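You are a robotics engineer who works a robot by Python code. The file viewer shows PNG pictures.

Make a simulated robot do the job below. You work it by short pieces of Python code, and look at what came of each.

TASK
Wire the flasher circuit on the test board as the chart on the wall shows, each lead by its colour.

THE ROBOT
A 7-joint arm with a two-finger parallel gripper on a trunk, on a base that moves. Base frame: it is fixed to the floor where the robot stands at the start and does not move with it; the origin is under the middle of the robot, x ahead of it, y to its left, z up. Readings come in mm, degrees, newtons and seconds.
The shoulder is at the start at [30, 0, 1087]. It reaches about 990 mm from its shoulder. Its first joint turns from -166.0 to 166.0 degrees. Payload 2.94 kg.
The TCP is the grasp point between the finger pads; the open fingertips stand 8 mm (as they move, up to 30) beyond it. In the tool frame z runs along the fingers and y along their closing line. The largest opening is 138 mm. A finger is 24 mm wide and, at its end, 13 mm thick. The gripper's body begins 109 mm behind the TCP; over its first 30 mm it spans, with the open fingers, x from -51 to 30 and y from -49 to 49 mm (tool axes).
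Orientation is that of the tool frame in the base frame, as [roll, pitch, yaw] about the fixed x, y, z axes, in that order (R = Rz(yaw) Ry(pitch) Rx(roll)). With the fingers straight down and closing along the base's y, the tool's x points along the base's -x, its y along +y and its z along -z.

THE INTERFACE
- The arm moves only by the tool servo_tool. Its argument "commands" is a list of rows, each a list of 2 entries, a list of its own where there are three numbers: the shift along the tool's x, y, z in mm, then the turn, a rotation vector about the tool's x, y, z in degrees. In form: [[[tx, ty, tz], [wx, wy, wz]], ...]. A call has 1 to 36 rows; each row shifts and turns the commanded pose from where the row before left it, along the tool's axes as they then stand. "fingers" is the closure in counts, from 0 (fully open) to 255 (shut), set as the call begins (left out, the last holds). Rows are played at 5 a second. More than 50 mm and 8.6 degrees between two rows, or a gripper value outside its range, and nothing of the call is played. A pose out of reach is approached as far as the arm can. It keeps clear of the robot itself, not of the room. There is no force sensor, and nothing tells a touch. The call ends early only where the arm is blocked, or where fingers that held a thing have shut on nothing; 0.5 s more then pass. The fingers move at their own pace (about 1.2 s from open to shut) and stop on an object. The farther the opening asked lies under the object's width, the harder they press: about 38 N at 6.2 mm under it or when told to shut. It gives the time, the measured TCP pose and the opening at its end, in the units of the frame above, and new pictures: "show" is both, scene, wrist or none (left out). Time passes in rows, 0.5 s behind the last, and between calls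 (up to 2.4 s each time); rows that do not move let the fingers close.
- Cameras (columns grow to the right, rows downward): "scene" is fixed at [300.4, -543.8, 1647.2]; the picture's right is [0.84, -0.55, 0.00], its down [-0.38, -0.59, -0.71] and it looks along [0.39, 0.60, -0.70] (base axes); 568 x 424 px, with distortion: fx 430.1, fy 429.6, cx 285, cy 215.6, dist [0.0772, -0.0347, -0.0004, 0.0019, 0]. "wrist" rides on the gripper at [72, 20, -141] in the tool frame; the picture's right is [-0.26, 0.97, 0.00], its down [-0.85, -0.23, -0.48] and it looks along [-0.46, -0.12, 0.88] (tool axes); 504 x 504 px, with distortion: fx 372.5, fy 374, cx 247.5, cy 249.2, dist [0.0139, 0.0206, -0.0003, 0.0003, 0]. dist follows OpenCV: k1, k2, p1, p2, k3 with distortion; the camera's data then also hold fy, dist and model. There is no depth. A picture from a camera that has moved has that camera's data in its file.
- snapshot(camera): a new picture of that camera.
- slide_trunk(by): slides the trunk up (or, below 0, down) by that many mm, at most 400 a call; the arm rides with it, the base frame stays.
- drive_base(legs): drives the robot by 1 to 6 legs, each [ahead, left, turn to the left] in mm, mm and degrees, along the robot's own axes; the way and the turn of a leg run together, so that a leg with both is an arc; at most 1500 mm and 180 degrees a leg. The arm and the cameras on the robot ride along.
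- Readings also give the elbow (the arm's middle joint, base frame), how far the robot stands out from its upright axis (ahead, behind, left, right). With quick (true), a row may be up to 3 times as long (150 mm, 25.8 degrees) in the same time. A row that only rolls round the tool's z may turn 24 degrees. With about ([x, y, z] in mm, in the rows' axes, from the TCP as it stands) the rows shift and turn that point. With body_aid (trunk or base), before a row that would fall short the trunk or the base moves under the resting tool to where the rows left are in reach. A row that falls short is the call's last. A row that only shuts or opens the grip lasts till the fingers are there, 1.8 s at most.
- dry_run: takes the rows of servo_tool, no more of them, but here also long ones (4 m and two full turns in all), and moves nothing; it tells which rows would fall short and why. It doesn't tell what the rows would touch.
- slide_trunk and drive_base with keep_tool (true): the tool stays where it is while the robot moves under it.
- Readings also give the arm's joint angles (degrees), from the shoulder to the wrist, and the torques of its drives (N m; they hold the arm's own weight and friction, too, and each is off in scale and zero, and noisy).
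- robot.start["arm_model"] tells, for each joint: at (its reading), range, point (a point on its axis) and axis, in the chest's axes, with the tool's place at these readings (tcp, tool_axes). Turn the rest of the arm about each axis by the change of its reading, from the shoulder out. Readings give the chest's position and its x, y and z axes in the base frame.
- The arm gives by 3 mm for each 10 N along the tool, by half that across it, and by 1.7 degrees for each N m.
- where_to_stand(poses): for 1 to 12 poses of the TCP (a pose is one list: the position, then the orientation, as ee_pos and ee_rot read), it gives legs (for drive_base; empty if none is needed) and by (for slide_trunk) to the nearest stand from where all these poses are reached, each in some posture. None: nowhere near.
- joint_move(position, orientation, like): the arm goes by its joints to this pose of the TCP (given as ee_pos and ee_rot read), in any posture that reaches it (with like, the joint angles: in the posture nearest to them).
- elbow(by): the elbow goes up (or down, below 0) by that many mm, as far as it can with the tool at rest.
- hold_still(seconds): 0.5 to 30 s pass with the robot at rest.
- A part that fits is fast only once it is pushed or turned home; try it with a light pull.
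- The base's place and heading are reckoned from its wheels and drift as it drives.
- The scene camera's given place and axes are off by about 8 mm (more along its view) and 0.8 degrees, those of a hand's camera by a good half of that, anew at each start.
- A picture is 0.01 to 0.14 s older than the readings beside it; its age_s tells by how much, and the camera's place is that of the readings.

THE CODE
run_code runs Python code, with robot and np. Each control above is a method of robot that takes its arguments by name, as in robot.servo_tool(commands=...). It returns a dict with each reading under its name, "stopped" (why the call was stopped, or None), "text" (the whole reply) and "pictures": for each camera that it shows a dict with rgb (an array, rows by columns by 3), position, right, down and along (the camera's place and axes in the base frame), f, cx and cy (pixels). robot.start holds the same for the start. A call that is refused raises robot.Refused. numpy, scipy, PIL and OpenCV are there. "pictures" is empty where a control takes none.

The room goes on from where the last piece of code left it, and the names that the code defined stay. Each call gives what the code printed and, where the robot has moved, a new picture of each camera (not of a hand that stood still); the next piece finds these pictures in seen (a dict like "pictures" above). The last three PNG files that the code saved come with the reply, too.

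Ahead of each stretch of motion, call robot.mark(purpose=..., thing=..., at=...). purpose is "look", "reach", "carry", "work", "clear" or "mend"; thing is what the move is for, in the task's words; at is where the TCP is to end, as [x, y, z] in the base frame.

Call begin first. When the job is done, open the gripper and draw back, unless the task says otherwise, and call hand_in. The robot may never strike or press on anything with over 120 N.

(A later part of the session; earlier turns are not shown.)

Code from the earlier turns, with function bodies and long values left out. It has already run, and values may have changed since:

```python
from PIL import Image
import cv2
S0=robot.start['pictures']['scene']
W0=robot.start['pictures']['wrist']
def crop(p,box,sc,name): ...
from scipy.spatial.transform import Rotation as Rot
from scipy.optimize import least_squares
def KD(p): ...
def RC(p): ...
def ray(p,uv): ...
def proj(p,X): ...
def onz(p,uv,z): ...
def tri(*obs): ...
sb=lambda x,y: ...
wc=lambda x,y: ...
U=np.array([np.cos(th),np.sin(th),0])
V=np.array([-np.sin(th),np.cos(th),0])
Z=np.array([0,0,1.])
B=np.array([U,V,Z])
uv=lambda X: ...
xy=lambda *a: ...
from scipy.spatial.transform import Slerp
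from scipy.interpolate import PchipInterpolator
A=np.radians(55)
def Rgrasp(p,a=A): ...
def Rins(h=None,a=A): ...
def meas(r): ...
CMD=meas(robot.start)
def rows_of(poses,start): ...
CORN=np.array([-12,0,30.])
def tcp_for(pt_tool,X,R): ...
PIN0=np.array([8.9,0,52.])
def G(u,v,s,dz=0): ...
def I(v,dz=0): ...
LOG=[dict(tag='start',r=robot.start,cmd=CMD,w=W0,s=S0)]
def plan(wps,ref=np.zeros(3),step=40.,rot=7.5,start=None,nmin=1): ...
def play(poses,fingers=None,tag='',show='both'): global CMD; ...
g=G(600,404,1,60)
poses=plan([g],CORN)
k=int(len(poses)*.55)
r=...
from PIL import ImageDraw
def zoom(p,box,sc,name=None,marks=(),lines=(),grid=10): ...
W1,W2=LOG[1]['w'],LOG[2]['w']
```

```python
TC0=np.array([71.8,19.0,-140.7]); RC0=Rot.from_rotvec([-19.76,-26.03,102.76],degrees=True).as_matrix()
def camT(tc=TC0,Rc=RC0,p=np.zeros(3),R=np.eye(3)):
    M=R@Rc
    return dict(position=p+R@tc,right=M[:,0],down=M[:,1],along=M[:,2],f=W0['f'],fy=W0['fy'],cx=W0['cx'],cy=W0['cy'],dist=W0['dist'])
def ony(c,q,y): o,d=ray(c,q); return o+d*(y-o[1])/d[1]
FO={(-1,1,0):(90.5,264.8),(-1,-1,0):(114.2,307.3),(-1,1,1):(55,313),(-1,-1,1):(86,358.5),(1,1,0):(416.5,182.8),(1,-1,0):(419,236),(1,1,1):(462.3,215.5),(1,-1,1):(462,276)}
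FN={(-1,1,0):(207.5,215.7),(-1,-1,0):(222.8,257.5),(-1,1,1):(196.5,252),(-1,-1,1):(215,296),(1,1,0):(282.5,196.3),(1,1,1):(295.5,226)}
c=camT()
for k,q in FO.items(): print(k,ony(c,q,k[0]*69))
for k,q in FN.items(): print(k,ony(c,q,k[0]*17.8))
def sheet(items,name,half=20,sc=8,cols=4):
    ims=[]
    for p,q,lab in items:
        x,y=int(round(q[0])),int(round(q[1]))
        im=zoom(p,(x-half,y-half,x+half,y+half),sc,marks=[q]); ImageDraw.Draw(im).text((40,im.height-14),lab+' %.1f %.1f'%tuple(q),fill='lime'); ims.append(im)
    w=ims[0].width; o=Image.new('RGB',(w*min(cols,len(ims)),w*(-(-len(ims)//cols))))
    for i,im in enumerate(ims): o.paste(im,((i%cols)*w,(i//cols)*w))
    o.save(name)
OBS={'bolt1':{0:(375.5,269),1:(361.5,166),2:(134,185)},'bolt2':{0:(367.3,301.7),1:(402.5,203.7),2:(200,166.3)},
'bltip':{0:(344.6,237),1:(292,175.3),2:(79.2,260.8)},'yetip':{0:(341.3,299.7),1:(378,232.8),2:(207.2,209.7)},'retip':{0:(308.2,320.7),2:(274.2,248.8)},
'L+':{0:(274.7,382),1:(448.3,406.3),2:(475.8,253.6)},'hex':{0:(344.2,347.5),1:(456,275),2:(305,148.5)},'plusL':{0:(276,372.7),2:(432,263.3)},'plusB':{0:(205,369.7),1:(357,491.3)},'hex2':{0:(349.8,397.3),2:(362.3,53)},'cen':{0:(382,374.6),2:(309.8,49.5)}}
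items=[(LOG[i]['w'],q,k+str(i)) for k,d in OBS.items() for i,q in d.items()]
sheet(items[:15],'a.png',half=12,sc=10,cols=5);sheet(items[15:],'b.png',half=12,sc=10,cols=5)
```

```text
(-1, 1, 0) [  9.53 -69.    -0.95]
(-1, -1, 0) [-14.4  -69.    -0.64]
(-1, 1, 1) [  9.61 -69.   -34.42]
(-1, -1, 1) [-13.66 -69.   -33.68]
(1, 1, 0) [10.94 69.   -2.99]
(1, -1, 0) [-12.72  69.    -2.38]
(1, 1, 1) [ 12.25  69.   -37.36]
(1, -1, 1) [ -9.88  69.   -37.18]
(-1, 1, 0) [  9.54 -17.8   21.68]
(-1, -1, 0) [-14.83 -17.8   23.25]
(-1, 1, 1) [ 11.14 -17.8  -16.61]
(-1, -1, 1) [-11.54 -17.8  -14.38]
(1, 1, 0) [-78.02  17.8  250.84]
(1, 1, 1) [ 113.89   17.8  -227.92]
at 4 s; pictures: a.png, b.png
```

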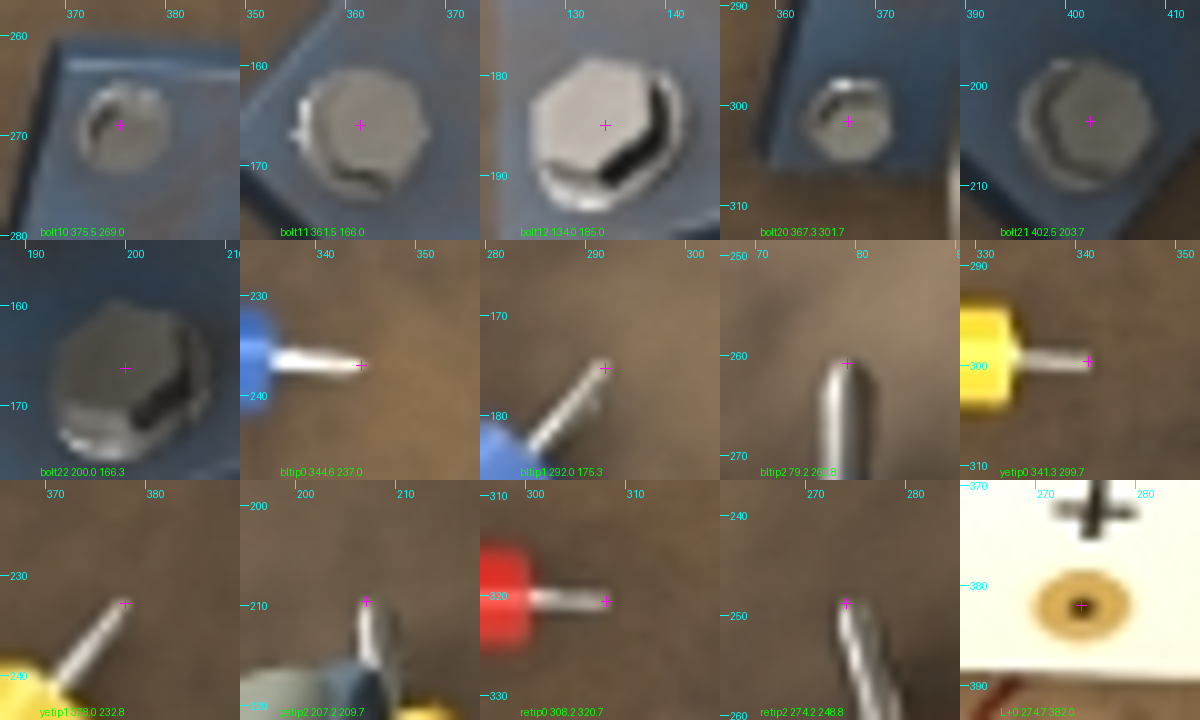

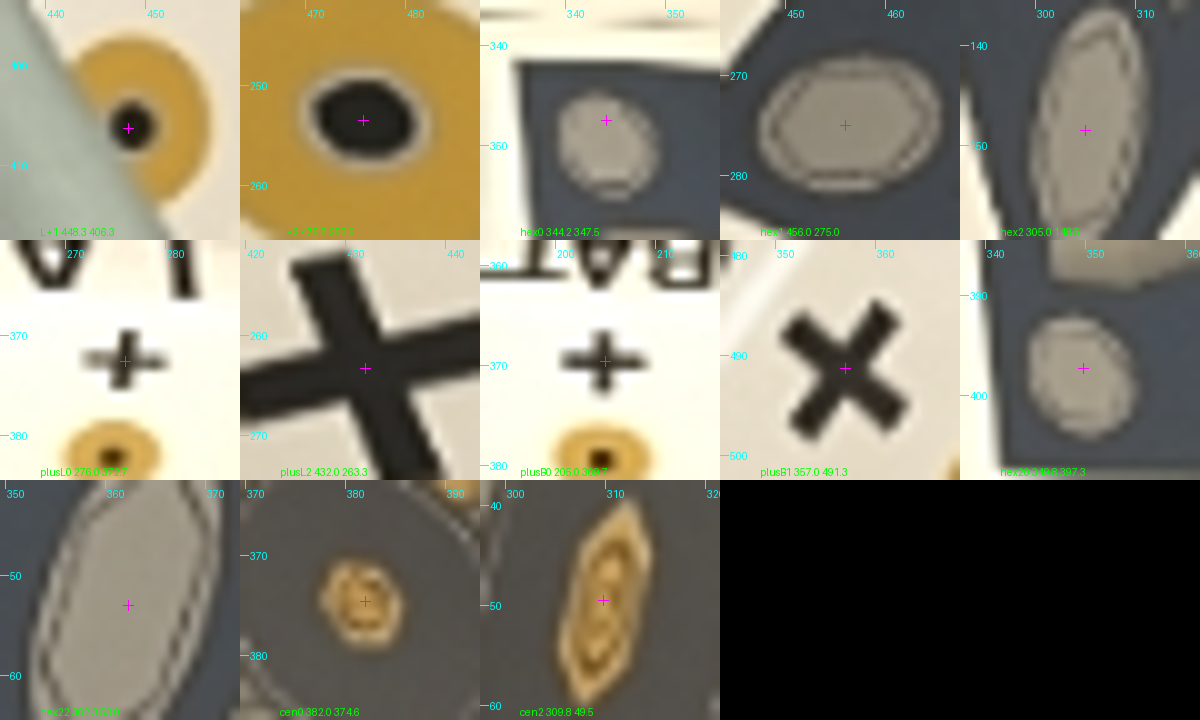

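```python
OBS={'bolt1':{0:(376.6,269.8),1:(362.6,165.3),2:(132.9,183.4)},'bolt2':{0:(368.0,302.6),1:(403.7,203.2),2:(199.3,164.6)},
'bltip':{0:(344.8,237),1:(292.2,174.9),2:(79.2,260.6)},'yetip':{0:(341.4,299.7),1:(378.2,232.6),2:(207.2,209.5)},'retip':{0:(308.3,320.7),2:(274.2,248.5)},
'L+':{0:(274.7,382.1),1:(448.5,406.1),2:(475.9,253.4)},'hex':{0:(344.3,350.0),1:(456.4,274.8),2:(305.3,148.5)},'plusL':{0:(276,372.6),2:(431.9,263.1)},'plusB':{0:(204.9,369.7),1:(356.9,491.4)},'hex2':{0:(349.6,398.1),2:(362.2,53)},'cen':{0:(381.7,374.8),2:(309.9,49.6)}}
OBS['L-']={0:(245.7,380.7)};OBS['B+']={0:(204.6,379.4)}
del OBS['L-'],OBS['B+']
def prior(i):
    L=LOG[i]; p,R=meas(L['r']); w=L['w']
    R2=RC(w)@RC0.T; Rs=[R,R2]+([L['cmd'][1]] if i else [])
    Rm=Rot.from_matrix(Rs).mean().as_matrix()
    ps=[p,w['position']-Rm@TC0]+([L['cmd'][0]] if i else [])
    return np.mean(ps,0),Rm
Kw,Dw=KD(W0)
def und(q): return cv2.undistortPoints(np.array(q,float).reshape(-1,1,2),Kw,Dw)[:,0]
CAL=dict(tc=TC0.copy(),Rc=RC0.copy(),pose={},X={})
def cam(i):
    if i<0: i+=len(LOG)
    p,R=CAL['pose'].get(i) or prior(i); c=camT(CAL['tc'],CAL['Rc'],p,R); c['rgb']=LOG[i]['w']['rgb']; return c
def BA(verbose=True):
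    names=[k for k in OBS if len(OBS[k])>=2]; views=sorted({i for k in names for i in OBS[k]}); pr={i:prior(i) for i in views}
    X0=np.array([tri(*[(cam(i),q) for i,q in OBS[k].items()])[0] for k in names])
    vi=np.array([views.index(i) for k in names for i in OBS[k]]); li=np.array([n for n,k in enumerate(names) for i in OBS[k]]); q=und([OBS[k][i] for k in names for i in OBS[k]])
    P0=np.array([pr[i][0] for i in views]);R0=np.array([pr[i][1] for i in views]);nv=len(views)
    tab=np.array([k.startswith('T_') for k in names])
    def un(x):
        d=x[7:7+6*nv].reshape(nv,6)
        return TC0+x[:3],Rot.from_rotvec(x[3:6],degrees=True).as_matrix()@RC0,P0+d[:,:3],Rot.from_rotvec(d[:,3:],degrees=True).as_matrix()@R0,X0+x[7+6*nv:].reshape(-1,3),d
    def rp(x):
        tc,Rc,P,R,X,d=un(x); C=P+R@tc; M=R@Rc
        c=np.einsum('nij,ni->nj',M[vi],X[li]-C[vi]); return (c[:,:2]/c[:,2:]-q)*373
    def f(x):
        tc,Rc,P,R,X,d=un(x); e=rp(x)/.3; e=e/np.sqrt(np.sqrt(1+(e**2).sum(1,keepdims=True)/4))
        return np.r_[e.ravel(),x[:3]/3.5,x[3:6]/.35,x[6]/20,(d[:,:3]/.35).ravel(),(d[:,3:]/.06).ravel(),(X[tab,2]-834-x[6])/.15]
    s=least_squares(f,np.zeros(7+6*nv+3*len(names)),method='lm'); tc,Rc,P,R,X,d=un(s.x)
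    sd=np.sqrt(np.diag(np.linalg.inv(s.jac.T@s.jac)))
    CAL.update(tc=tc,Rc=Rc,pose={i:(P[n],R[n]) for n,i in enumerate(views)},X=dict(zip(names,X)),table=834+s.x[6])
    e=rp(s.x); print('cam',s.x[:6],'sd',sd[:7],'table',round(834+s.x[6],2),'rms',e.std().round(2))
    if verbose:
        for n,k in enumerate(names):
            if not tab[n]: print(k,uv(X[n]),sd[7+6*nv+3*n:][:3],np.abs(e[li==n]).max().round(2))
        print(dict(zip(views[-4:],d[-4:])))
BA()
def ortho(c,box,z,res=1.):
    us=np.arange(box[1],box[0],-res); vs=np.arange(box[3],box[2],-res)
    uu,vv=np.meshgrid(us,vs,indexing='ij'); X=np.stack([uu,vv,np.full_like(uu,z,dtype=float)],-1).reshape(-1,3)@B
    cc=(X-c['position'])@RC(c); n=cc[:,:2]/cc[:,2:]; r2=(n**2).sum(1); K,D=KD(c)
    k=1+D[0]*r2+D[1]*r2**2; x=n[:,0]*k+2*D[2]*n[:,0]*n[:,1]+D[3]*(r2+2*n[:,0]**2); y=n[:,1]*k+D[2]*(r2+2*n[:,1]**2)+2*D[3]*n[:,0]*n[:,1]
    q=np.c_[x*K[0,0]+K[0,2],y*K[1,1]+K[1,2]]; q[(cc[:,2]<20)|(r2>1.3)]=-9
    q=q.reshape(*uu.shape,2).astype(np.float32)
    return cv2.remap(np.asarray(c['rgb']).astype(np.uint8),q[...,0],q[...,1],cv2.INTER_CUBIC)
box=(400,760,200,680)
Image.fromarray(np.vstack([ortho(cam(i),box,834) for i in range(3)])).save('a.png')
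c=camT(CAL['tc'],CAL['Rc'])
for k,q in FO.items(): print(k,ony(c,q,k[0]*69))
for k,q in FN.items(): print(k,ony(c,q,k[0]*17.8))
```

```text
cam [ 3.25 -2.61  2.7  -0.23 -0.15  0.31] sd [ 2.2   1.88  3.05  0.18  0.19  0.28 20.  ] table 834.0 rms 0.14
bolt1 [498.92 515.54 834.74] [1.99 1.77 3.13] 0.42
bolt2 [557.5  514.52 836.17] [2.1  1.77 3.14] 0.26
bltip [449.85 459.36 829.88] [1.79 1.66 3.11] 0.3
yetip [557.91 474.46 830.71] [2.   1.66 3.14] 0.31
retip [602.03 428.12 830.79] [2.04 1.57 3.2 ] 0.08
L+ [706.27 380.66 864.21] [2.61 1.61 3.36] 0.12
hex [639.72 487.59 853.13] [2.31 1.78 3.16] 0.27
plusL [684.25 380.79 864.2 ] [2.44 1.59 3.35] 0.11
plusB [682.76 265.09 865.38] [2.85 1.83 4.01] 0.01
hex2 [676.08 487.6  915.67] [2.5  1.92 3.08] 0.19
cen [658.04 542.58 884.87] [2.5  2.   3.09] 0.09
{0: array([-0.09,  0.13,  0.01,  0.04,  0.01,  0.01]), 1: array([ 0.04, -0.27, -0.18, -0.04,  0.01, -0.01]), 2: array([ 0.05,  0.13,  0.17,  0.  , -0.  ,  0.  ])}
(-1, 1, 0) [ 14.56 -69.    -1.85]
(-1, -1, 0) [ -8.6  -69.    -1.82]
(-1, 1, 1) [ 14.82 -69.   -34.57]
(-1, -1, 1) [ -7.67 -69.   -34.06]
(1, 1, 0) [10.63 69.    5.87]
(1, -1, 0) [-14.38  69.     6.8 ]
(1, 1, 1) [ 11.92  69.   -29.84]
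(1, -1, 1) [-11.51  69.   -29.46]
(-1, 1, 0) [ 16.47 -17.8   14.17]
(-1, -1, 0) [ -6.09 -17.8   15.06]
(-1, 1, 1) [ 18.3  -17.8  -22.18]
(-1, -1, 1) [ -2.64 -17.8  -20.51]
(1, 1, 0) [  581.34    17.8  -1450.65]
(1, 1, 1) [ 29.9   17.8  -45.12]
at 4 s; pictures: a.png
```

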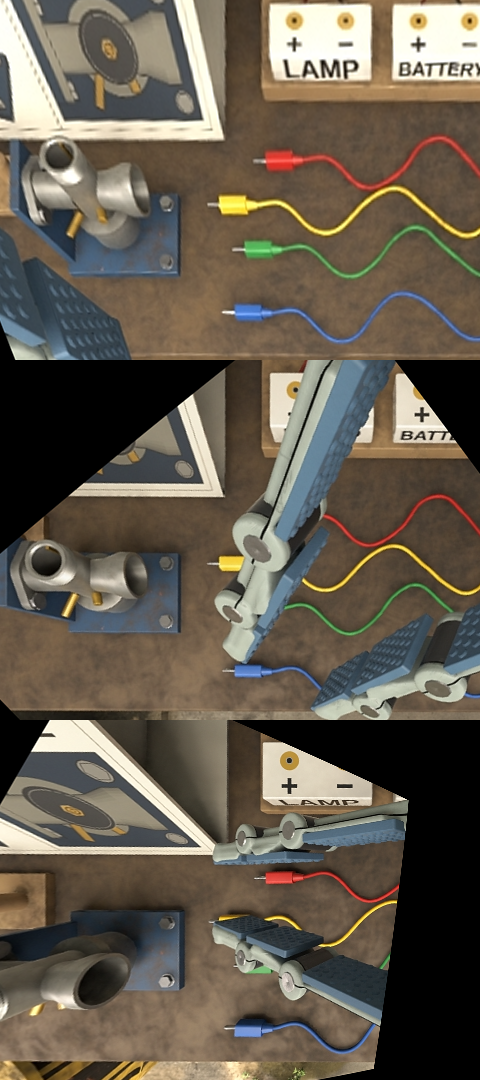

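```python
FING=[(FO,138.),(FN,35.6)]
def BA(verbose=True,tipz=None):
    names=[k for k in OBS if len(OBS[k])>=2]; views=sorted({i for k in names for i in OBS[k]}); pr={i:prior(i) for i in views}
    cams={i:cam(i) for i in views}
    X0=np.array([tri(*[(cams[i],q) for i,q in OBS[k].items()])[0] for k in names])
    vi=np.array([views.index(i) for k in names for i in OBS[k]]); li=np.array([n for n,k in enumerate(names) for i in OBS[k]]); q=und([OBS[k][i] for k in names for i in OBS[k]])
    P0=np.array([pr[i][0] for i in views]);R0=np.array([pr[i][1] for i in views]);nv=len(views)
    tab=np.array([k.startswith('T_') for k in names]); nf=2+5*len(FING); o=7+nf
    fq=[und(list(F.values())) for F,w in FING]
    def un(x):
        d=x[o:o+6*nv].reshape(nv,6)
        return TC0+x[:3],Rot.from_rotvec(x[3:6],degrees=True).as_matrix()@RC0,P0+d[:,:3],Rot.from_rotvec(d[:,3:],degrees=True).as_matrix()@R0,X0+x[o+6*nv:].reshape(-1,3),d
    def rp(x):
        tc,Rc,P,R,X,d=un(x); C=P+R@tc; M=R@Rc
        c=np.einsum('nij,ni->nj',M[vi],X[li]-C[vi]); return (c[:,:2]/c[:,2:]-q)*373
    def fr(x):
        tc,Rc=un(x)[:2]; out=[x[7]/.6,x[8]/.8]
        for n,(F,w) in enumerate(FING):
            a=x[9+5*n:14+5*n]
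            P=np.array([[k[1]*(12+x[7+k[2]]),k[0]*(w/2+a[k[2]])+a[4],a[2+k[2]]] for k in F]); c=(P-tc)@Rc
            out+=list(((c[:,:2]/c[:,2:]-fq[n])*373/.8).ravel())+[a[0]/1.,a[1]/1.,a[4]/.3]
        if tipz is not None: out.append((x[11]-tipz)/.5)
        return np.array(out)
    def f(x):
        tc,Rc,P,R,X,d=un(x); e=rp(x)/.3; e=e/np.sqrt(np.sqrt(1+(e**2).sum(1,keepdims=True)/4))
        return np.r_[e.ravel(),x[:3]/3.5,x[3:6]/.35,x[6]/20,(d[:,:3]/.35).ravel(),(d[:,3:]/.06).ravel(),(X[tab,2]-830-x[6])/.15,fr(x)]
    s=least_squares(f,np.zeros(o+6*nv+3*len(names)),method='lm'); tc,Rc,P,R,X,d=un(s.x)
    sd=np.sqrt(np.diag(np.linalg.inv(s.jac.T@s.jac)))
    CAL.update(tc=tc,Rc=Rc,pose={i:(P[n],R[n]) for n,i in enumerate(views)},X=dict(zip(names,X)),table=830+s.x[6])
    e=rp(s.x); print('cam',s.x[:6],'sd',sd[:7],'table',round(830+s.x[6],2),'rms',e.std().round(2),'cost',round(s.cost,1))
    print('fingers',s.x[7:9],s.x[9:o].reshape(-1,5).tolist().__repr__()[:0],*s.x[9:o].reshape(-1,5),'frms',fr(s.x).std().round(2))
    if verbose:
        for n,k in enumerate(names):
            if not tab[n]: print(k,uv(X[n]),sd[o+6*nv+3*n:][:3],np.abs(e[li==n]).max().round(2))
    print(dict(zip(views[-3:],d[-3:])))
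BA(False,tipz=8);BA()
zoom(S0,(60,80,150,190),10,'a.png',marks=[proj(S0,meas(robot.start)[0]+np.array([a,b,c])) for a in(-12,12) for b in (-69,69) for c in (0,-8)])
```

```text
cam [ 2.78 -1.49  9.28 -0.37 -0.39  0.11] sd [ 0.68  0.47  1.12  0.1   0.08  0.09 20.  ] table 830.0 rms 0.15 cost 18.8
fingers [-0.17 -0.55]  [  0.05   1.24   7.67 -24.34  -0.04] [ 0.16  1.9  29.45 -3.13  0.08] frms 0.6
{0: array([-0.1 ,  0.13,  0.1 ,  0.03, -0.  ,  0.  ]), 1: array([ 0.18, -0.13, -0.25, -0.02,  0.  , -0.  ]), 2: array([-0.09,  0.01,  0.15,  0.  ,  0.  ,  0.01])}
cam [ 1.72 -1.13  6.7  -0.22 -0.21  0.23] sd [ 0.82  0.49  1.56  0.12  0.11  0.1  20.  ] table 830.0 rms 0.14 cost 16.2
fingers [-0.27 -0.67]  [ -0.51   0.66   4.04 -27.68  -0.1 ] [ 0.08  1.76 25.96 -6.53  0.06] frms 0.6
bolt1 [500.31 517.91 830.66] [0.69 1.15 1.47] 0.43
bolt2 [558.95 516.97 832.13] [0.74 1.15 1.42] 0.26
bltip [451.25 461.61 825.82] [0.63 1.04 1.46] 0.3
yetip [559.39 476.85 826.69] [0.69 1.08 1.39] 0.3
retip [603.6  430.52 826.8 ] [0.71 1.05 1.47] 0.06
L+ [708.08 383.16 860.26] [1.15 0.98 1.64] 0.12
hex [641.28 490.11 849.16] [0.86 1.12 1.35] 0.27
plusL [686.   383.26 860.24] [1.02 1.03 1.71] 0.12
plusB [684.59 267.43 861.52] [1.86 1.4  2.69] 0.04
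hex2 [677.62 490.18 911.84] [0.91 1.16 1.19] 0.16
cen [659.54 545.19 880.95] [0.95 1.27 1.3 ] 0.09
{0: array([-0.11,  0.09,  0.02,  0.03,  0.01, -0.  ]), 1: array([ 0.04, -0.27, -0.2 , -0.04,  0.01, -0.01]), 2: array([ 0.07,  0.18,  0.18,  0.01, -0.  ,  0.  ])}
at 4 s; pictures: a.png
```

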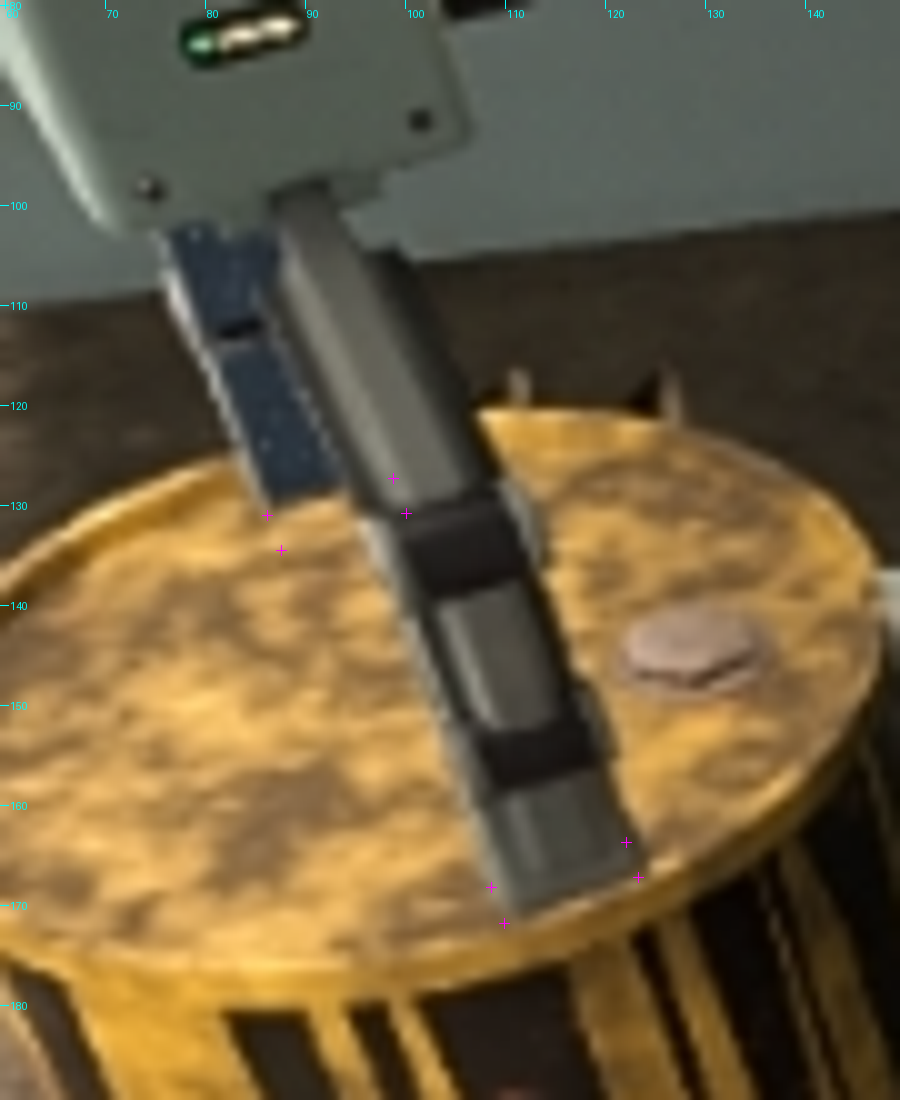

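```python
def tabmask(im):
    f=im.astype(float)+1; r,g,b=f[...,0],f[...,1],f[...,2]
    m=(r/g>1.05)&(r/g<1.45)&(g/b>1.03)&(g/b<1.5)&(r>45)&(r<175)
    return cv2.erode(cv2.morphologyEx(m.astype(np.uint8),cv2.MORPH_CLOSE,np.ones((2,2))),np.ones((9,9)))
def bp(im):
    g=np.log(im.astype(np.float32).mean(2)+5); return cv2.GaussianBlur(g,(0,0),1.0)-cv2.GaussianBlur(g,(0,0),3.5)
def tabmatch(i,others,z,box=(415,670,-50,640),h=13,s=5,stride=26,nmax=25):
    ims={j:ortho(cam(j),box,z) for j in [i]+others}; ms={j:tabmask(ims[j]) for j in ims}; gs={j:bp(ims[j]) for j in ims}; found=[]
    H,Wd=gs[i].shape
    for y in range(h+s,H-h-s,stride//2):
        for x in range(h+s,Wd-h-s,stride//2):
            if ms[i][y-h:y+h+1,x-h:x+h+1].mean()<.999: continue
            o={i:tuple(proj(cam(i),xy(box[1]-y,box[3]-x,z)))};sc=0
            for j in others:
                if ms[j][y-h:y+h+1,x-h:x+h+1].mean()<.999: continue
                c=cv2.matchTemplate(gs[j][y-h-s:y+h+s+1,x-h-s:x+h+s+1],gs[i][y-h:y+h+1,x-h:x+h+1],cv2.TM_CCOEFF_NORMED)
                a,b=np.unravel_index(c.argmax(),c.shape)
                if c.max()<.8 or not(0<a<2*s and 0<b<2*s): continue
                dy=.5*(c[a-1,b]-c[a+1,b])/(c[a-1,b]-2*c[a,b]+c[a+1,b]);dx=.5*(c[a,b-1]-c[a,b+1])/(c[a,b-1]-2*c[a,b]+c[a,b+1])
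                o[j]=tuple(proj(cam(j),xy(box[1]-(y+a-s+dy),box[3]-(x+b-s+dx),z)));sc+=c.max()
            if len(o)>1: found.append((sc,y,x,o))
    found.sort(key=lambda t:-t[0]); kept=[]
    for sc,y,x,o in found:
        if len(kept)<nmax and all(max(abs(y-a),abs(x-b))>=stride for a,b in kept): kept.append((y,x)); OBS['T_%d_%d_%d'%(i,y,x)]=o
    print('table matches',len(kept))
tabmatch(1,[0,2],820.5); tabmatch(2,[0],820.5,nmax=8)
BA(tipz=7)
zoom(W2,(255,240,315,330),12,'a.png');zoom(W2,(50,250,110,340),12,'b.png')
```

```text
table matches 15
table matches 8
cam [ 2.54 -0.9   8.17 -0.21 -0.33  0.24] sd [0.64 0.41 0.99 0.09 0.08 0.07 0.99] table 819.94 rms 0.14 cost 28.2
fingers [-0.18 -0.57]  [  0.04   1.21   6.53 -25.54  -0.06] [ 0.18  1.9  28.29 -4.29  0.11] frms 0.64
bolt1 [500.32 518.32 830.42] [0.52 0.71 1.09] 0.76
bolt2 [558.92 517.43 831.95] [0.55 0.7  1.07] 0.49
bltip [451.36 462.24 825.67] [0.46 0.62 1.06] 0.11
yetip [559.38 477.49 826.57] [0.5  0.65 1.07] 0.49
retip [603.54 431.27 826.83] [0.52 0.67 1.22] 0.29
L+ [707.47 383.8  860.86] [0.82 0.6  1.31] 0.21
hex [641.12 490.62 849.13] [0.63 0.67 1.06] 0.19
plusL [685.64 384.04 860.53] [0.75 0.62 1.41] 0.1
plusB [685.24 267.93 860.61] [1.66 1.17 2.4 ] 0.02
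hex2 [677.39 490.62 911.79] [0.72 0.77 1.04] 0.11
cen [659.42 545.64 880.77] [0.73 0.84 1.05] 0.1
{0: array([-0.12,  0.21,  0.05,  0.04, -0.  ,  0.03]), 1: array([ 0.29, -0.3 , -0.1 , -0.07, -0.02,  0.01]), 2: array([-0.17,  0.09,  0.05,  0.07,  0.03, -0.03])}
at 4 s; pictures: a.png, b.png
```

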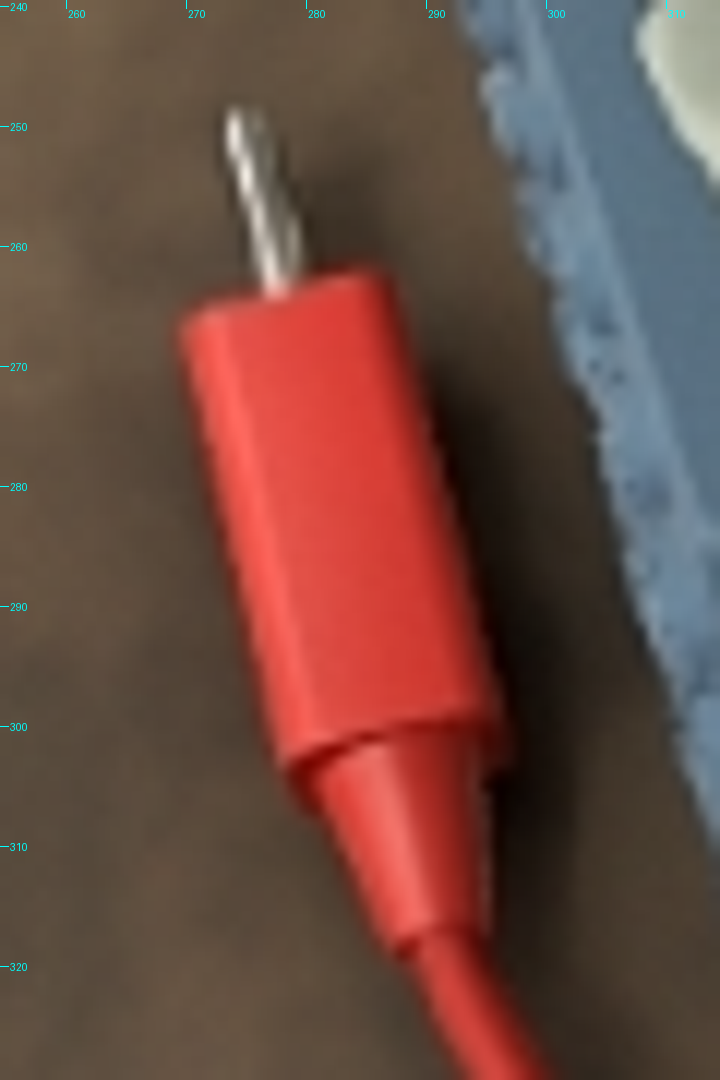

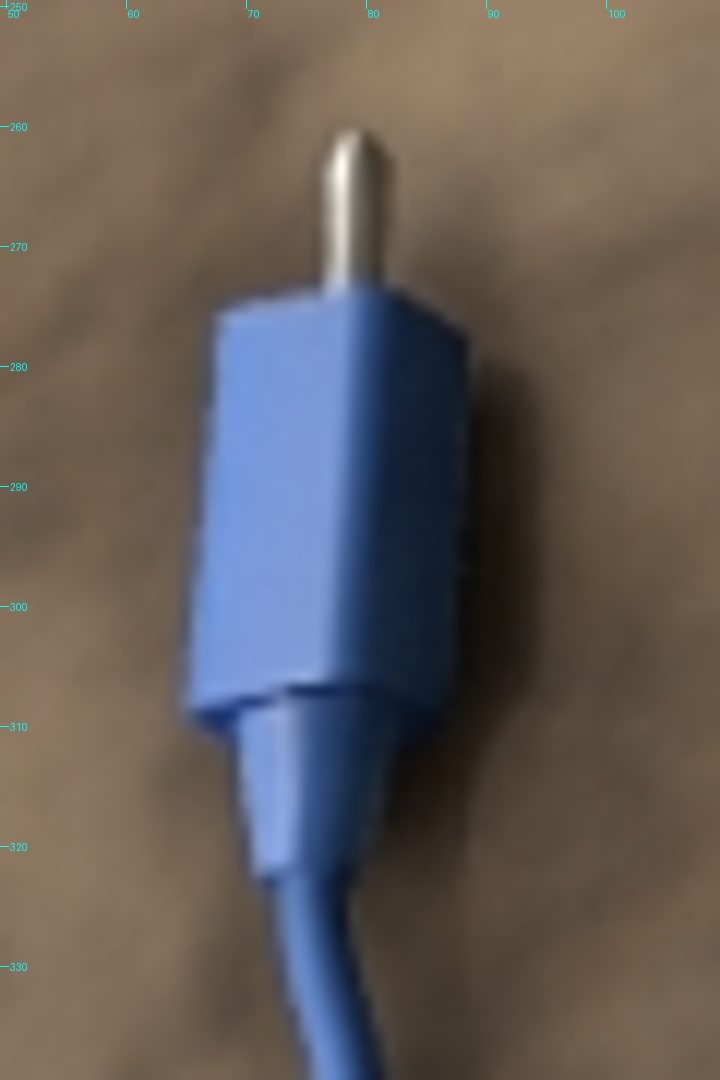

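```python
ZT=820.;ZP=826.;ZS=860.6
c=cam(2)
for nm,q,z in [('front top L',(271.5,265.2),832),('front top R',(284.5,262),832),('rear top L',(281,301.8),832),('rear top R',(294,298.8),832),('tip',(274.7,248.3),826),('relief end',(291,319.5),826),('sideL',(273.2,285),829),('sideR',(292.8,285),829)]: print(nm,uv(onz(c,q,z)))
for nm,q,z in [('front top L',(68.5,275.4),832),('front top R',(80,273.4),832),('rear top L',(66,308.6),832),('rear top R',(77.5,306.5),832),('tip',(79.5,260.4),826),('pinL',(76.4,268),826),('pinR',(82,268),826)]: print(nm,uv(onz(c,q,z)))
c=cam(0)
for nm,q in [('front',(336,236.6)),('rear',(316.5,235.6)),('tip',(345,237))]: print(nm,uv(onz(c,q,826)))
c=cam(2)
for q in [(470.6,253.5),(481.2,253.5),(469,253.5),(482.8,253.5)]: print(uv(onz(c,q,ZS)))
Image.fromarray(np.vstack([ortho(cam(i),(585,620,370,445),826,res=.1) for i in (0,2)])).save('a.png')
```

```text
front top L [599.77 417.17 832.  ]
front top R [608.7  417.23 832.  ]
rear top L [600.98 390.94 832.  ]
rear top R [609.45 390.98 832.  ]
tip [603.88 431.83 826.  ]
relief end [604.46 380.09 826.  ]
sideL [597.98 404.35 829.  ]
sideR [610.56 401.27 829.  ]
front top L [447.6 448.  832. ]
front top R [457.14 447.24 832.  ]
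rear top L [447.49 421.69 832.  ]
rear top R [456.61 421.17 832.  ]
tip [451.84 462.23 826.  ]
pinL [449.53 456.2  826.  ]
pinR [454.36 454.96 826.  ]
front [451.23 449.6  826.  ]
rear [451.21 421.73 826.  ]
tip [451.15 462.47 826.  ]
[705.25 384.54 860.6 ]
[709.92 383.29 860.6 ]
[704.54 384.73 860.6 ]
[710.62 383.1  860.6 ]
at 4 s; pictures: a.png
```

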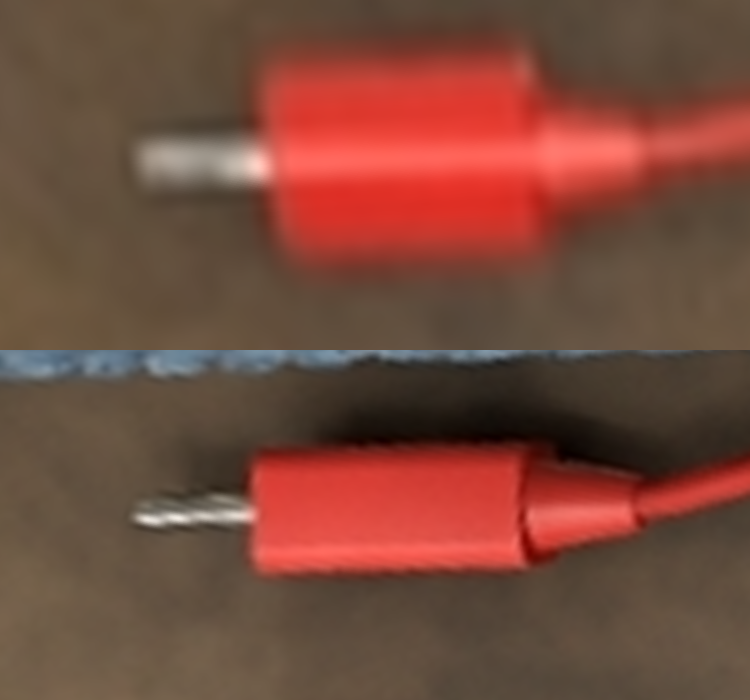

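```python
CORN=np.array([-12,0,29.3])
def pdir(s,deg=0): return Rot.from_rotvec([0,0,deg],degrees=True).apply(s*V)
def grasp_pose(cen,p,dz=0,back=4.5,a=A):
    R=Rgrasp(p,a); X=np.array(cen,float)-back*p; X[2]=ZT+1.5+dz
    return tcp_for(CORN,X,R),R
def plug_pts(cen,p,up=Z):
    s=np.cross(up,p); s/=np.linalg.norm(s); n=np.cross(p,s); t=np.radians(np.arange(0,360,15)+7.5)
    sec=np.c_[4*np.sign(np.cos(t))+2*np.cos(t),4*np.sign(np.sin(t))+2*np.sin(t)]; cir=np.c_[np.cos(t),np.sin(t)]
    ring=lambda q,l: cen+l*p+q[:,:1]*s+q[:,1:]*n
    return [np.vstack([ring(sec,13),ring(sec,-13)]),np.vstack([ring(cir*4.8,-13),ring(cir*3,-24)]),np.vstack([ring(cir*2,13),ring(cir*2,25),ring(cir*1.4,26.4),ring(cir*.3,27)])]
def plug_lines(c,cen,p,up=Z):
    L=[]
    for P in plug_pts(cen,p,up):
        h=cv2.convexHull(proj(c,P).astype(np.float32))[:,0]; L+=[(h[i-1],h[i]) for i in range(len(h))]
    return L
def show_plug(c,cen,p,name=None,up=Z,half=45,sc=10,marks=()):
    q=proj(c,cen); return zoom(c,(q[0]-half,q[1]-half,q[0]+half,q[1]+half),sc,name,lines=plug_lines(c,cen,p,up),marks=marks)
cen=xy(604.4,404.2,ZP); p=pdir(1,1.)
show_plug(cam(2),cen,p,'a.png')
g=grasp_pose(cen,p)
robot.mark(purpose='reach',thing='red lead, left plug',at=g[0].tolist())
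r=play(plan([grasp_pose(cen,p,25),g],CORN,step=18),tag='at red l')
show_plug(cam(-1),cen,p,'b.png',half=70,sc=7)
```

```text
3 at red l stop None uv [602.98 380.75 846.7 ] err [-1.79 -1.84 -1.44] rerr [ 0.1  -0.06 -0.22] w 35.6 q [5.7, 61.0, 2.2, 75.2, 70.3, 55.9, 53.8] chest [0.7, -0.5, 1086.6]
at 6 s; pictures: scene, wrist, a.png, b.png
```

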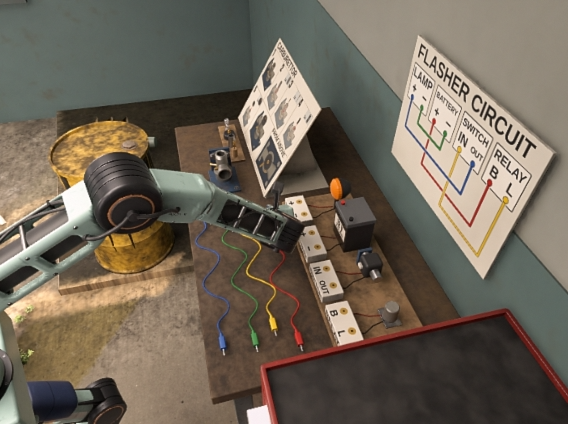

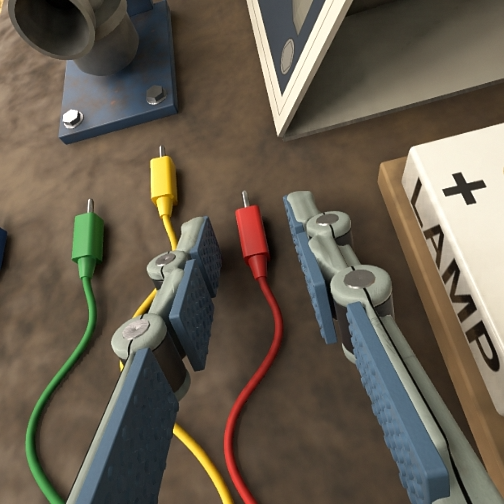

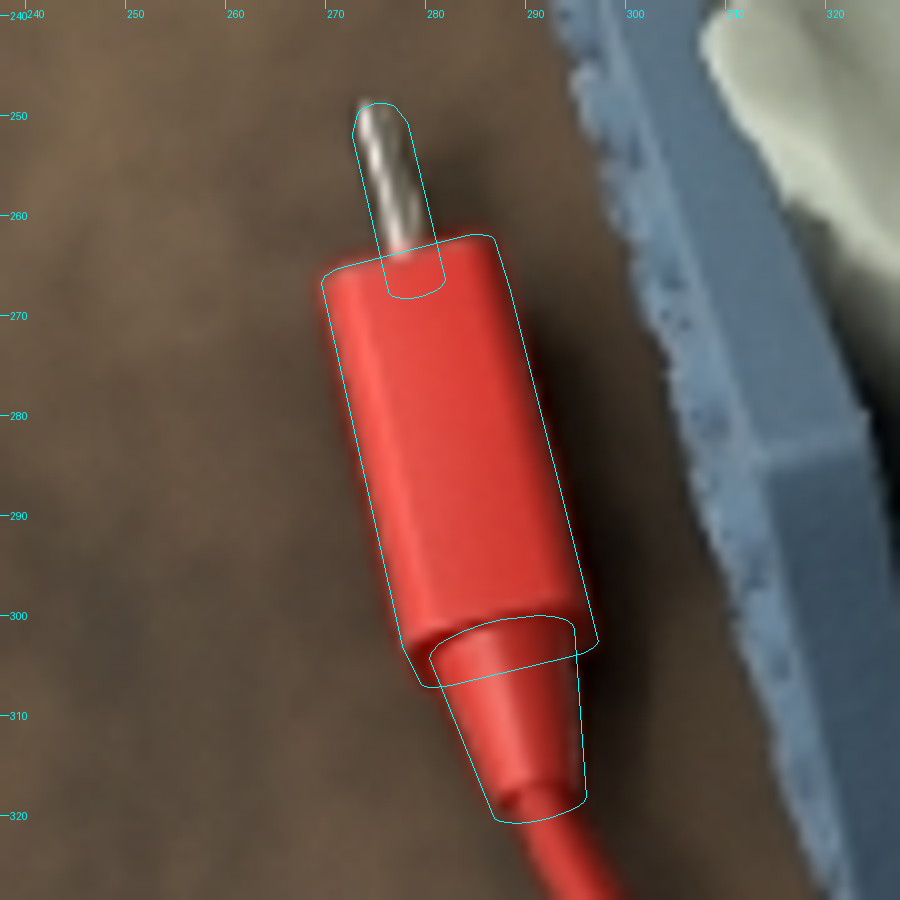

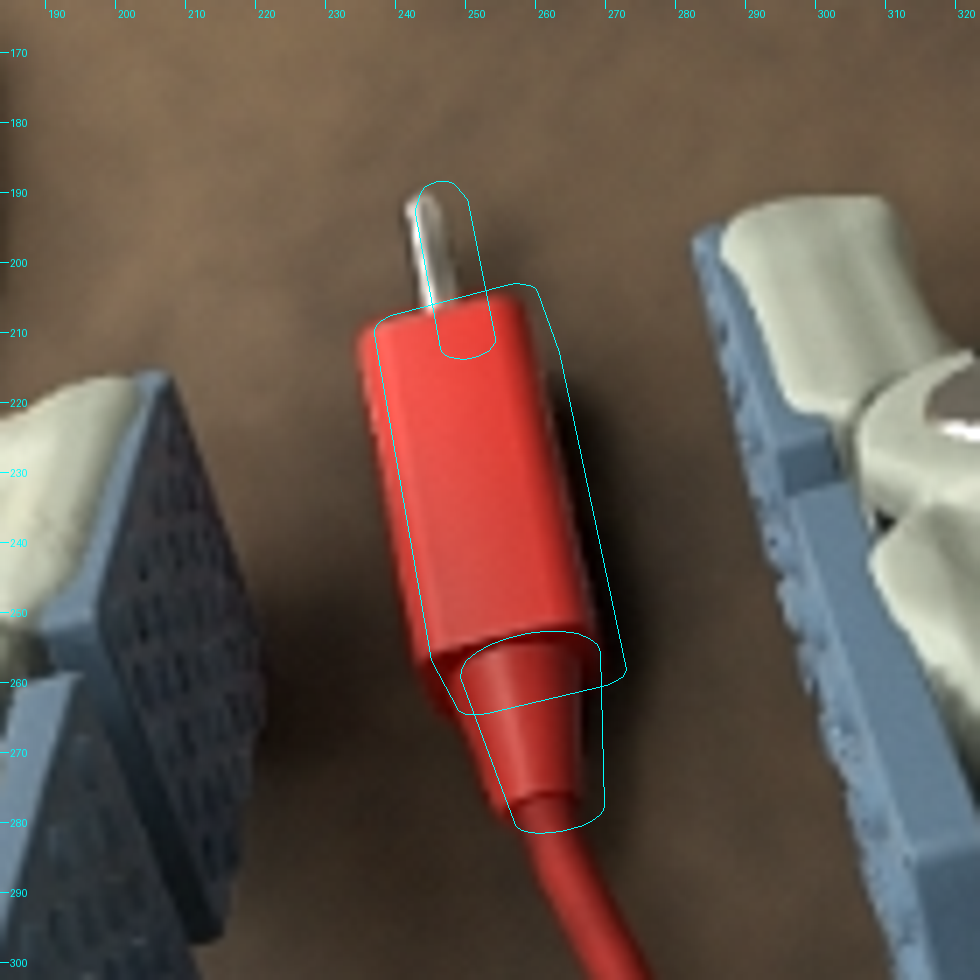

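```python
W3=LOG[3]['w']
print(uv(W3['position']-CMD[1]@TC0-CMD[0]), uv(seen['wrist']['position']-CMD[1]@TC0-CMD[0]))
def shift(a,b,box):
    f=lambda p:np.asarray(p['rgb']).astype(np.float32).mean(2)[box[1]:box[3],box[0]:box[2]]
    return cv2.phaseCorrelate(f(a),f(b),cv2.createHanningWindow((box[2]-box[0],box[3]-box[1]),cv2.CV_32F))
print(shift(W3,seen['wrist'],(40,0,360,180)))
for i in range(3):
    s=robot.snapshot(camera='wrist'); w=s['pictures']['wrist']; print(s['text'][:200],uv(w['position']-CMD[1]@TC0-CMD[0]),shift(W3,w,(40,0,360,180)))
c=cam(3)
sheet([(W3,proj(c,CAL['X'][k]),k) for k in ('bolt1','bolt2','yetip','retip','hex','plusL')],'a.png',half=15,sc=10,cols=3)
```

```text
[-0.26 -1.38 -1.55] [-0.26 -1.38 -1.55]
((0.004101457261782571, -0.0010980471380861445), 0.9747195591529211)
taken [-0.26 -1.38 -1.55] ((0.01417530913988685, 0.013086159405290232), 0.97274486568239)
taken [-0.26 -1.38 -1.55] ((0.002318734939734668, 0.009424930301463519), 0.9694781325260798)
taken [-0.26 -1.38 -1.55] ((0.00753506361138534, -0.006802472458289799), 0.9715984502765868)
at 6 s; pictures: a.png
```

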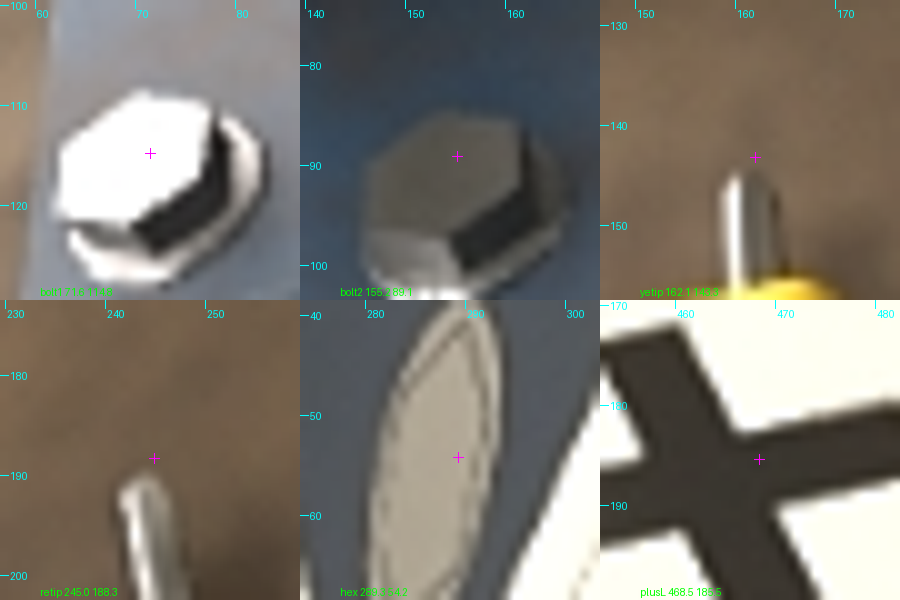

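```python
import inspect
for k,q in {'bolt1':(70.0,115.4),'bolt2':(154,90.6),'yetip':(161.2,144.6),'retip':(243.6,190.0),'hex':(286.8,54.8),'plusL':(464.8,187.7)}.items(): OBS[k][3]=q
tabmatch(3,[2,1],820,nmax=14)
SP,SR=.6,.09
def BA(verbose=False,tipz=7):
    names=[k for k in OBS if len(OBS[k])>=2]; views=sorted({i for k in names for i in OBS[k]}); pr={i:prior(i) for i in views}
    cams={i:cam(i) for i in views}
    X0=np.array([tri(*[(cams[i],q) for i,q in OBS[k].items()])[0] for k in names])
    vi=np.array([views.index(i) for k in names for i in OBS[k]]); li=np.array([n for n,k in enumerate(names) for i in OBS[k]]); q=und([OBS[k][i] for k in names for i in OBS[k]])
    P0=np.array([pr[i][0] for i in views]);R0=np.array([pr[i][1] for i in views]);nv=len(views)
    tab=np.array([k.startswith('T_') for k in names]); nf=2+5*len(FING); o=7+nf
    sk=np.array([k in SOCK for k in names])
    sig=np.array([.7 if (k.endswith('tip') or k.startswith('bolt')) else .25 for k in names])[li][:,None]
    fq=[und(list(F.values())) for F,w in FING]
    def un(x):
        d=x[o:o+6*nv].reshape(nv,6)
        return TC0+x[:3],Rot.from_rotvec(x[3:6],degrees=True).as_matrix()@RC0,P0+d[:,:3],Rot.from_rotvec(d[:,3:],degrees=True).as_matrix()@R0,X0+x[o+6*nv:].reshape(-1,3),d
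    def rp(x):
        tc,Rc,P,R,X,d=un(x); C=P+R@tc; M=R@Rc
        c=np.einsum('nij,ni->nj',M[vi],X[li]-C[vi]); return (c[:,:2]/c[:,2:]-q)*373
    def fr(x):
        tc,Rc=un(x)[:2]; out=[x[7]/.6,x[8]/.8]
        for n,(F,w) in enumerate(FING):
            a=x[9+5*n:14+5*n]
            P=np.array([[k[1]*(12+x[7+k[2]]),k[0]*(w/2+a[k[2]])+a[4],a[2+k[2]]] for k in F]); c=(P-tc)@Rc
            out+=list(((c[:,:2]/c[:,2:]-fq[n])*373/.8).ravel())+[a[0]/1.,a[1]/1.,a[4]/.3]
        if tipz is not None: out.append((x[11]-tipz)/1.5)
        return np.array(out)
    def f(x):
        tc,Rc,P,R,X,d=un(x); e=rp(x)/sig; e=e/np.sqrt(np.sqrt(1+(e**2).sum(1,keepdims=True)/4))
        return np.r_[e.ravel(),x[:3]/[3.5,3.5,6],x[3:6]/.35,x[6]/20,(d[:,:3]/SP).ravel(),(d[:,3:]/SR).ravel(),(X[tab,2]-820-x[6])/.15,(X[sk,2]-X[sk,2].mean())/.1,fr(x)]
    s=least_squares(f,np.zeros(o+6*nv+3*len(names)),method='lm'); tc,Rc,P,R,X,d=un(s.x)
    sd=np.sqrt(np.diag(np.linalg.inv(s.jac.T@s.jac)))
    CAL.update(tc=tc,Rc=Rc,pose={i:(P[n],R[n]) for n,i in enumerate(views)},X=dict(zip(names,X)),table=820+s.x[6])
    e=rp(s.x); print('cam',s.x[:6],'sd',sd[:7],'table',round(820+s.x[6],2),'rms',e.std().round(2),'cost',round(s.cost,1))
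    print('fingers',s.x[7:9],*s.x[9:o].reshape(-1,5))
    for n,k in enumerate(names):
        if sk[n] or (verbose and not tab[n]): print(k,uv(X[n]),sd[o+6*nv+3*n:][:3],np.abs(e[li==n]).max().round(2))
    for n,i in list(enumerate(views))[-6:]:
        C=LOG[i]['cmd']; print(i,'fit-cmd',uv(P[n]-C[0]),uv(Rot.from_matrix(R[n]@C[1].T).as_rotvec(degrees=True)),'ee-cmd',uv(meas(LOG[i]['r'])[0]-C[0]),'cam-cmd',uv(LOG[i]['w']['position']-C[1]@TC0-C[0]))
SOCK=['L+','L-','B+','B-','IN','OUT','RB','RL']
BA(True)
p3,R3=CAL['pose'][3]; print('corner',uv(p3+R3@CORN))
show_plug(cam(3),cen,p,'b.png',half=60,sc=8)
```

```text
table matches 12
cam [ 2.04 -0.69  7.81 -0.13 -0.24  0.29] sd [0.68 0.4  1.22 0.09 0.08 0.07 1.11] table 820.32 rms 0.14 cost 30.5
fingers [-0.23 -0.63] [ -0.24   0.95   5.64 -26.22  -0.06] [ 0.14  1.84 27.56 -5.    0.13]
bolt1 [499.93 517.63 831.3 ] [0.62 1.04 1.27] 0.63
bolt2 [558.4  516.85 832.14] [0.63 1.06 1.29] 0.44
bltip [450.9  461.61 826.06] [0.64 0.96 1.43] 0.13
yetip [558.96 477.02 826.57] [0.59 1.   1.32] 0.56
retip [603.05 430.82 826.52] [0.61 1.11 1.66] 0.33
L+ [706.6  383.28 860.99] [0.8  0.8  1.34] 0.17
hex [640.31 489.83 849.87] [0.63 0.83 1.11] 0.52
plusL [685.09 383.53 860.14] [0.74 0.8  1.33] 0.26
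plusB [684.86 267.61 860.45] [1.47 1.19 2.18] 0.06
hex2 [676.77 490.01 911.65] [0.72 0.88 1.13] 0.15
cen [658.72 544.9  880.81] [0.73 0.94 1.14] 0.13
0 fit-cmd [-0.47 -0.17 -0.01] [ 0.08 -0.05  0.07] ee-cmd [0. 0. 0.] cam-cmd [-0.41 -0.98  0.1 ]
1 fit-cmd [ 0.28 -0.61  0.03] [-0.1   0.01  0.13] ee-cmd [-0.45 -0.63  0.45] cam-cmd [ 0.31 -0.17 -0.1 ]
2 fit-cmd [-0.49 -0.85 -0.21] [ 0.1   0.13 -0.07] ee-cmd [ 0.52 -1.45 -0.24] cam-cmd [ 0.02 -1.14  0.05]
3 fit-cmd [-0.   -0.92 -0.63] [ 0.07  0.   -0.2 ] ee-cmd [-1.79 -1.84 -1.44] cam-cmd [-0.26 -1.38 -1.55]
corner [604.54 398.81 820.89]
at 6 s; pictures: b.png
```

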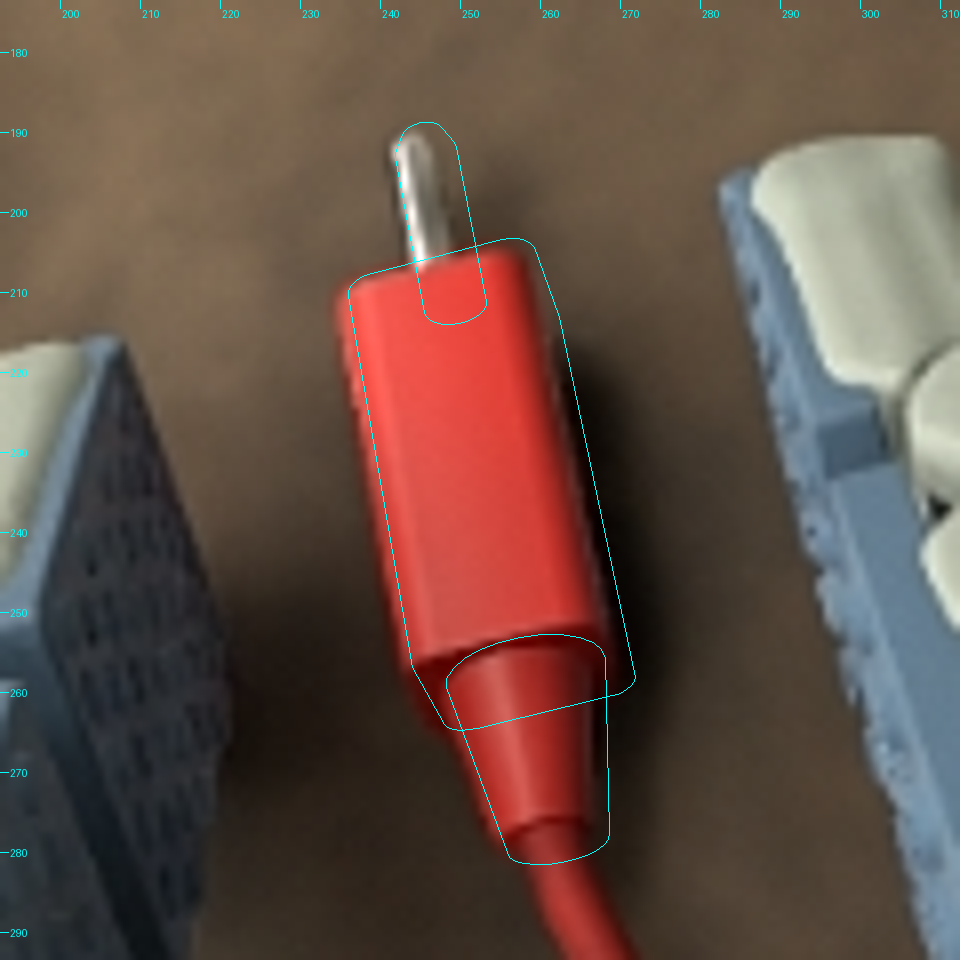

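```python
r=play([CMD],fingers=255,tag='grip red l')
zoom(LOG[-1]['w'],(190,160,320,290),8,'a.png')
print(r['text'])
```

```text
4 grip red l stop None uv [602.83 380.59 846.5 ] err [-1.95 -1.99 -1.64] rerr [ 0.1   0.   -0.04] w 11.6 q [5.7, 61.0, 2.2, 75.3, 70.4, 55.8, 53.7] chest [0.7, -0.4, 1086.5]
time_s: 6.5
ee_pos: [693.2, 166.5, 846.5]
ee_rot: [-180.0, -55.1, 72.2]
width: 11.6
joint angles: [5.7, 61.0, 2.2, 75.3, 70.4, 55.8, 53.7]
joint torques: [0.06, -25.87, 1.7, -7.4, 0.8, 0.78, -0.08]
elbow: [361.4, -30.1, 1231.3]
joints allow a turn about the tool's z of: [120.0, -290.0]
trunk travel left (down, up): [-307.0, 147.0]
robot x, y, heading: [1.6, 3.1, -0.1]
stands out: [721.0, 283.0, 283.0, 283.0]
chest position: [0.7, -0.4, 1086.5]
chest axes: [[1.0, 0.0, 0.0], [0.0, 1.0, 0.0], [0.0, 0.0, 1.0]]
at 7 s; pictures: scene, wrist, a.png
```

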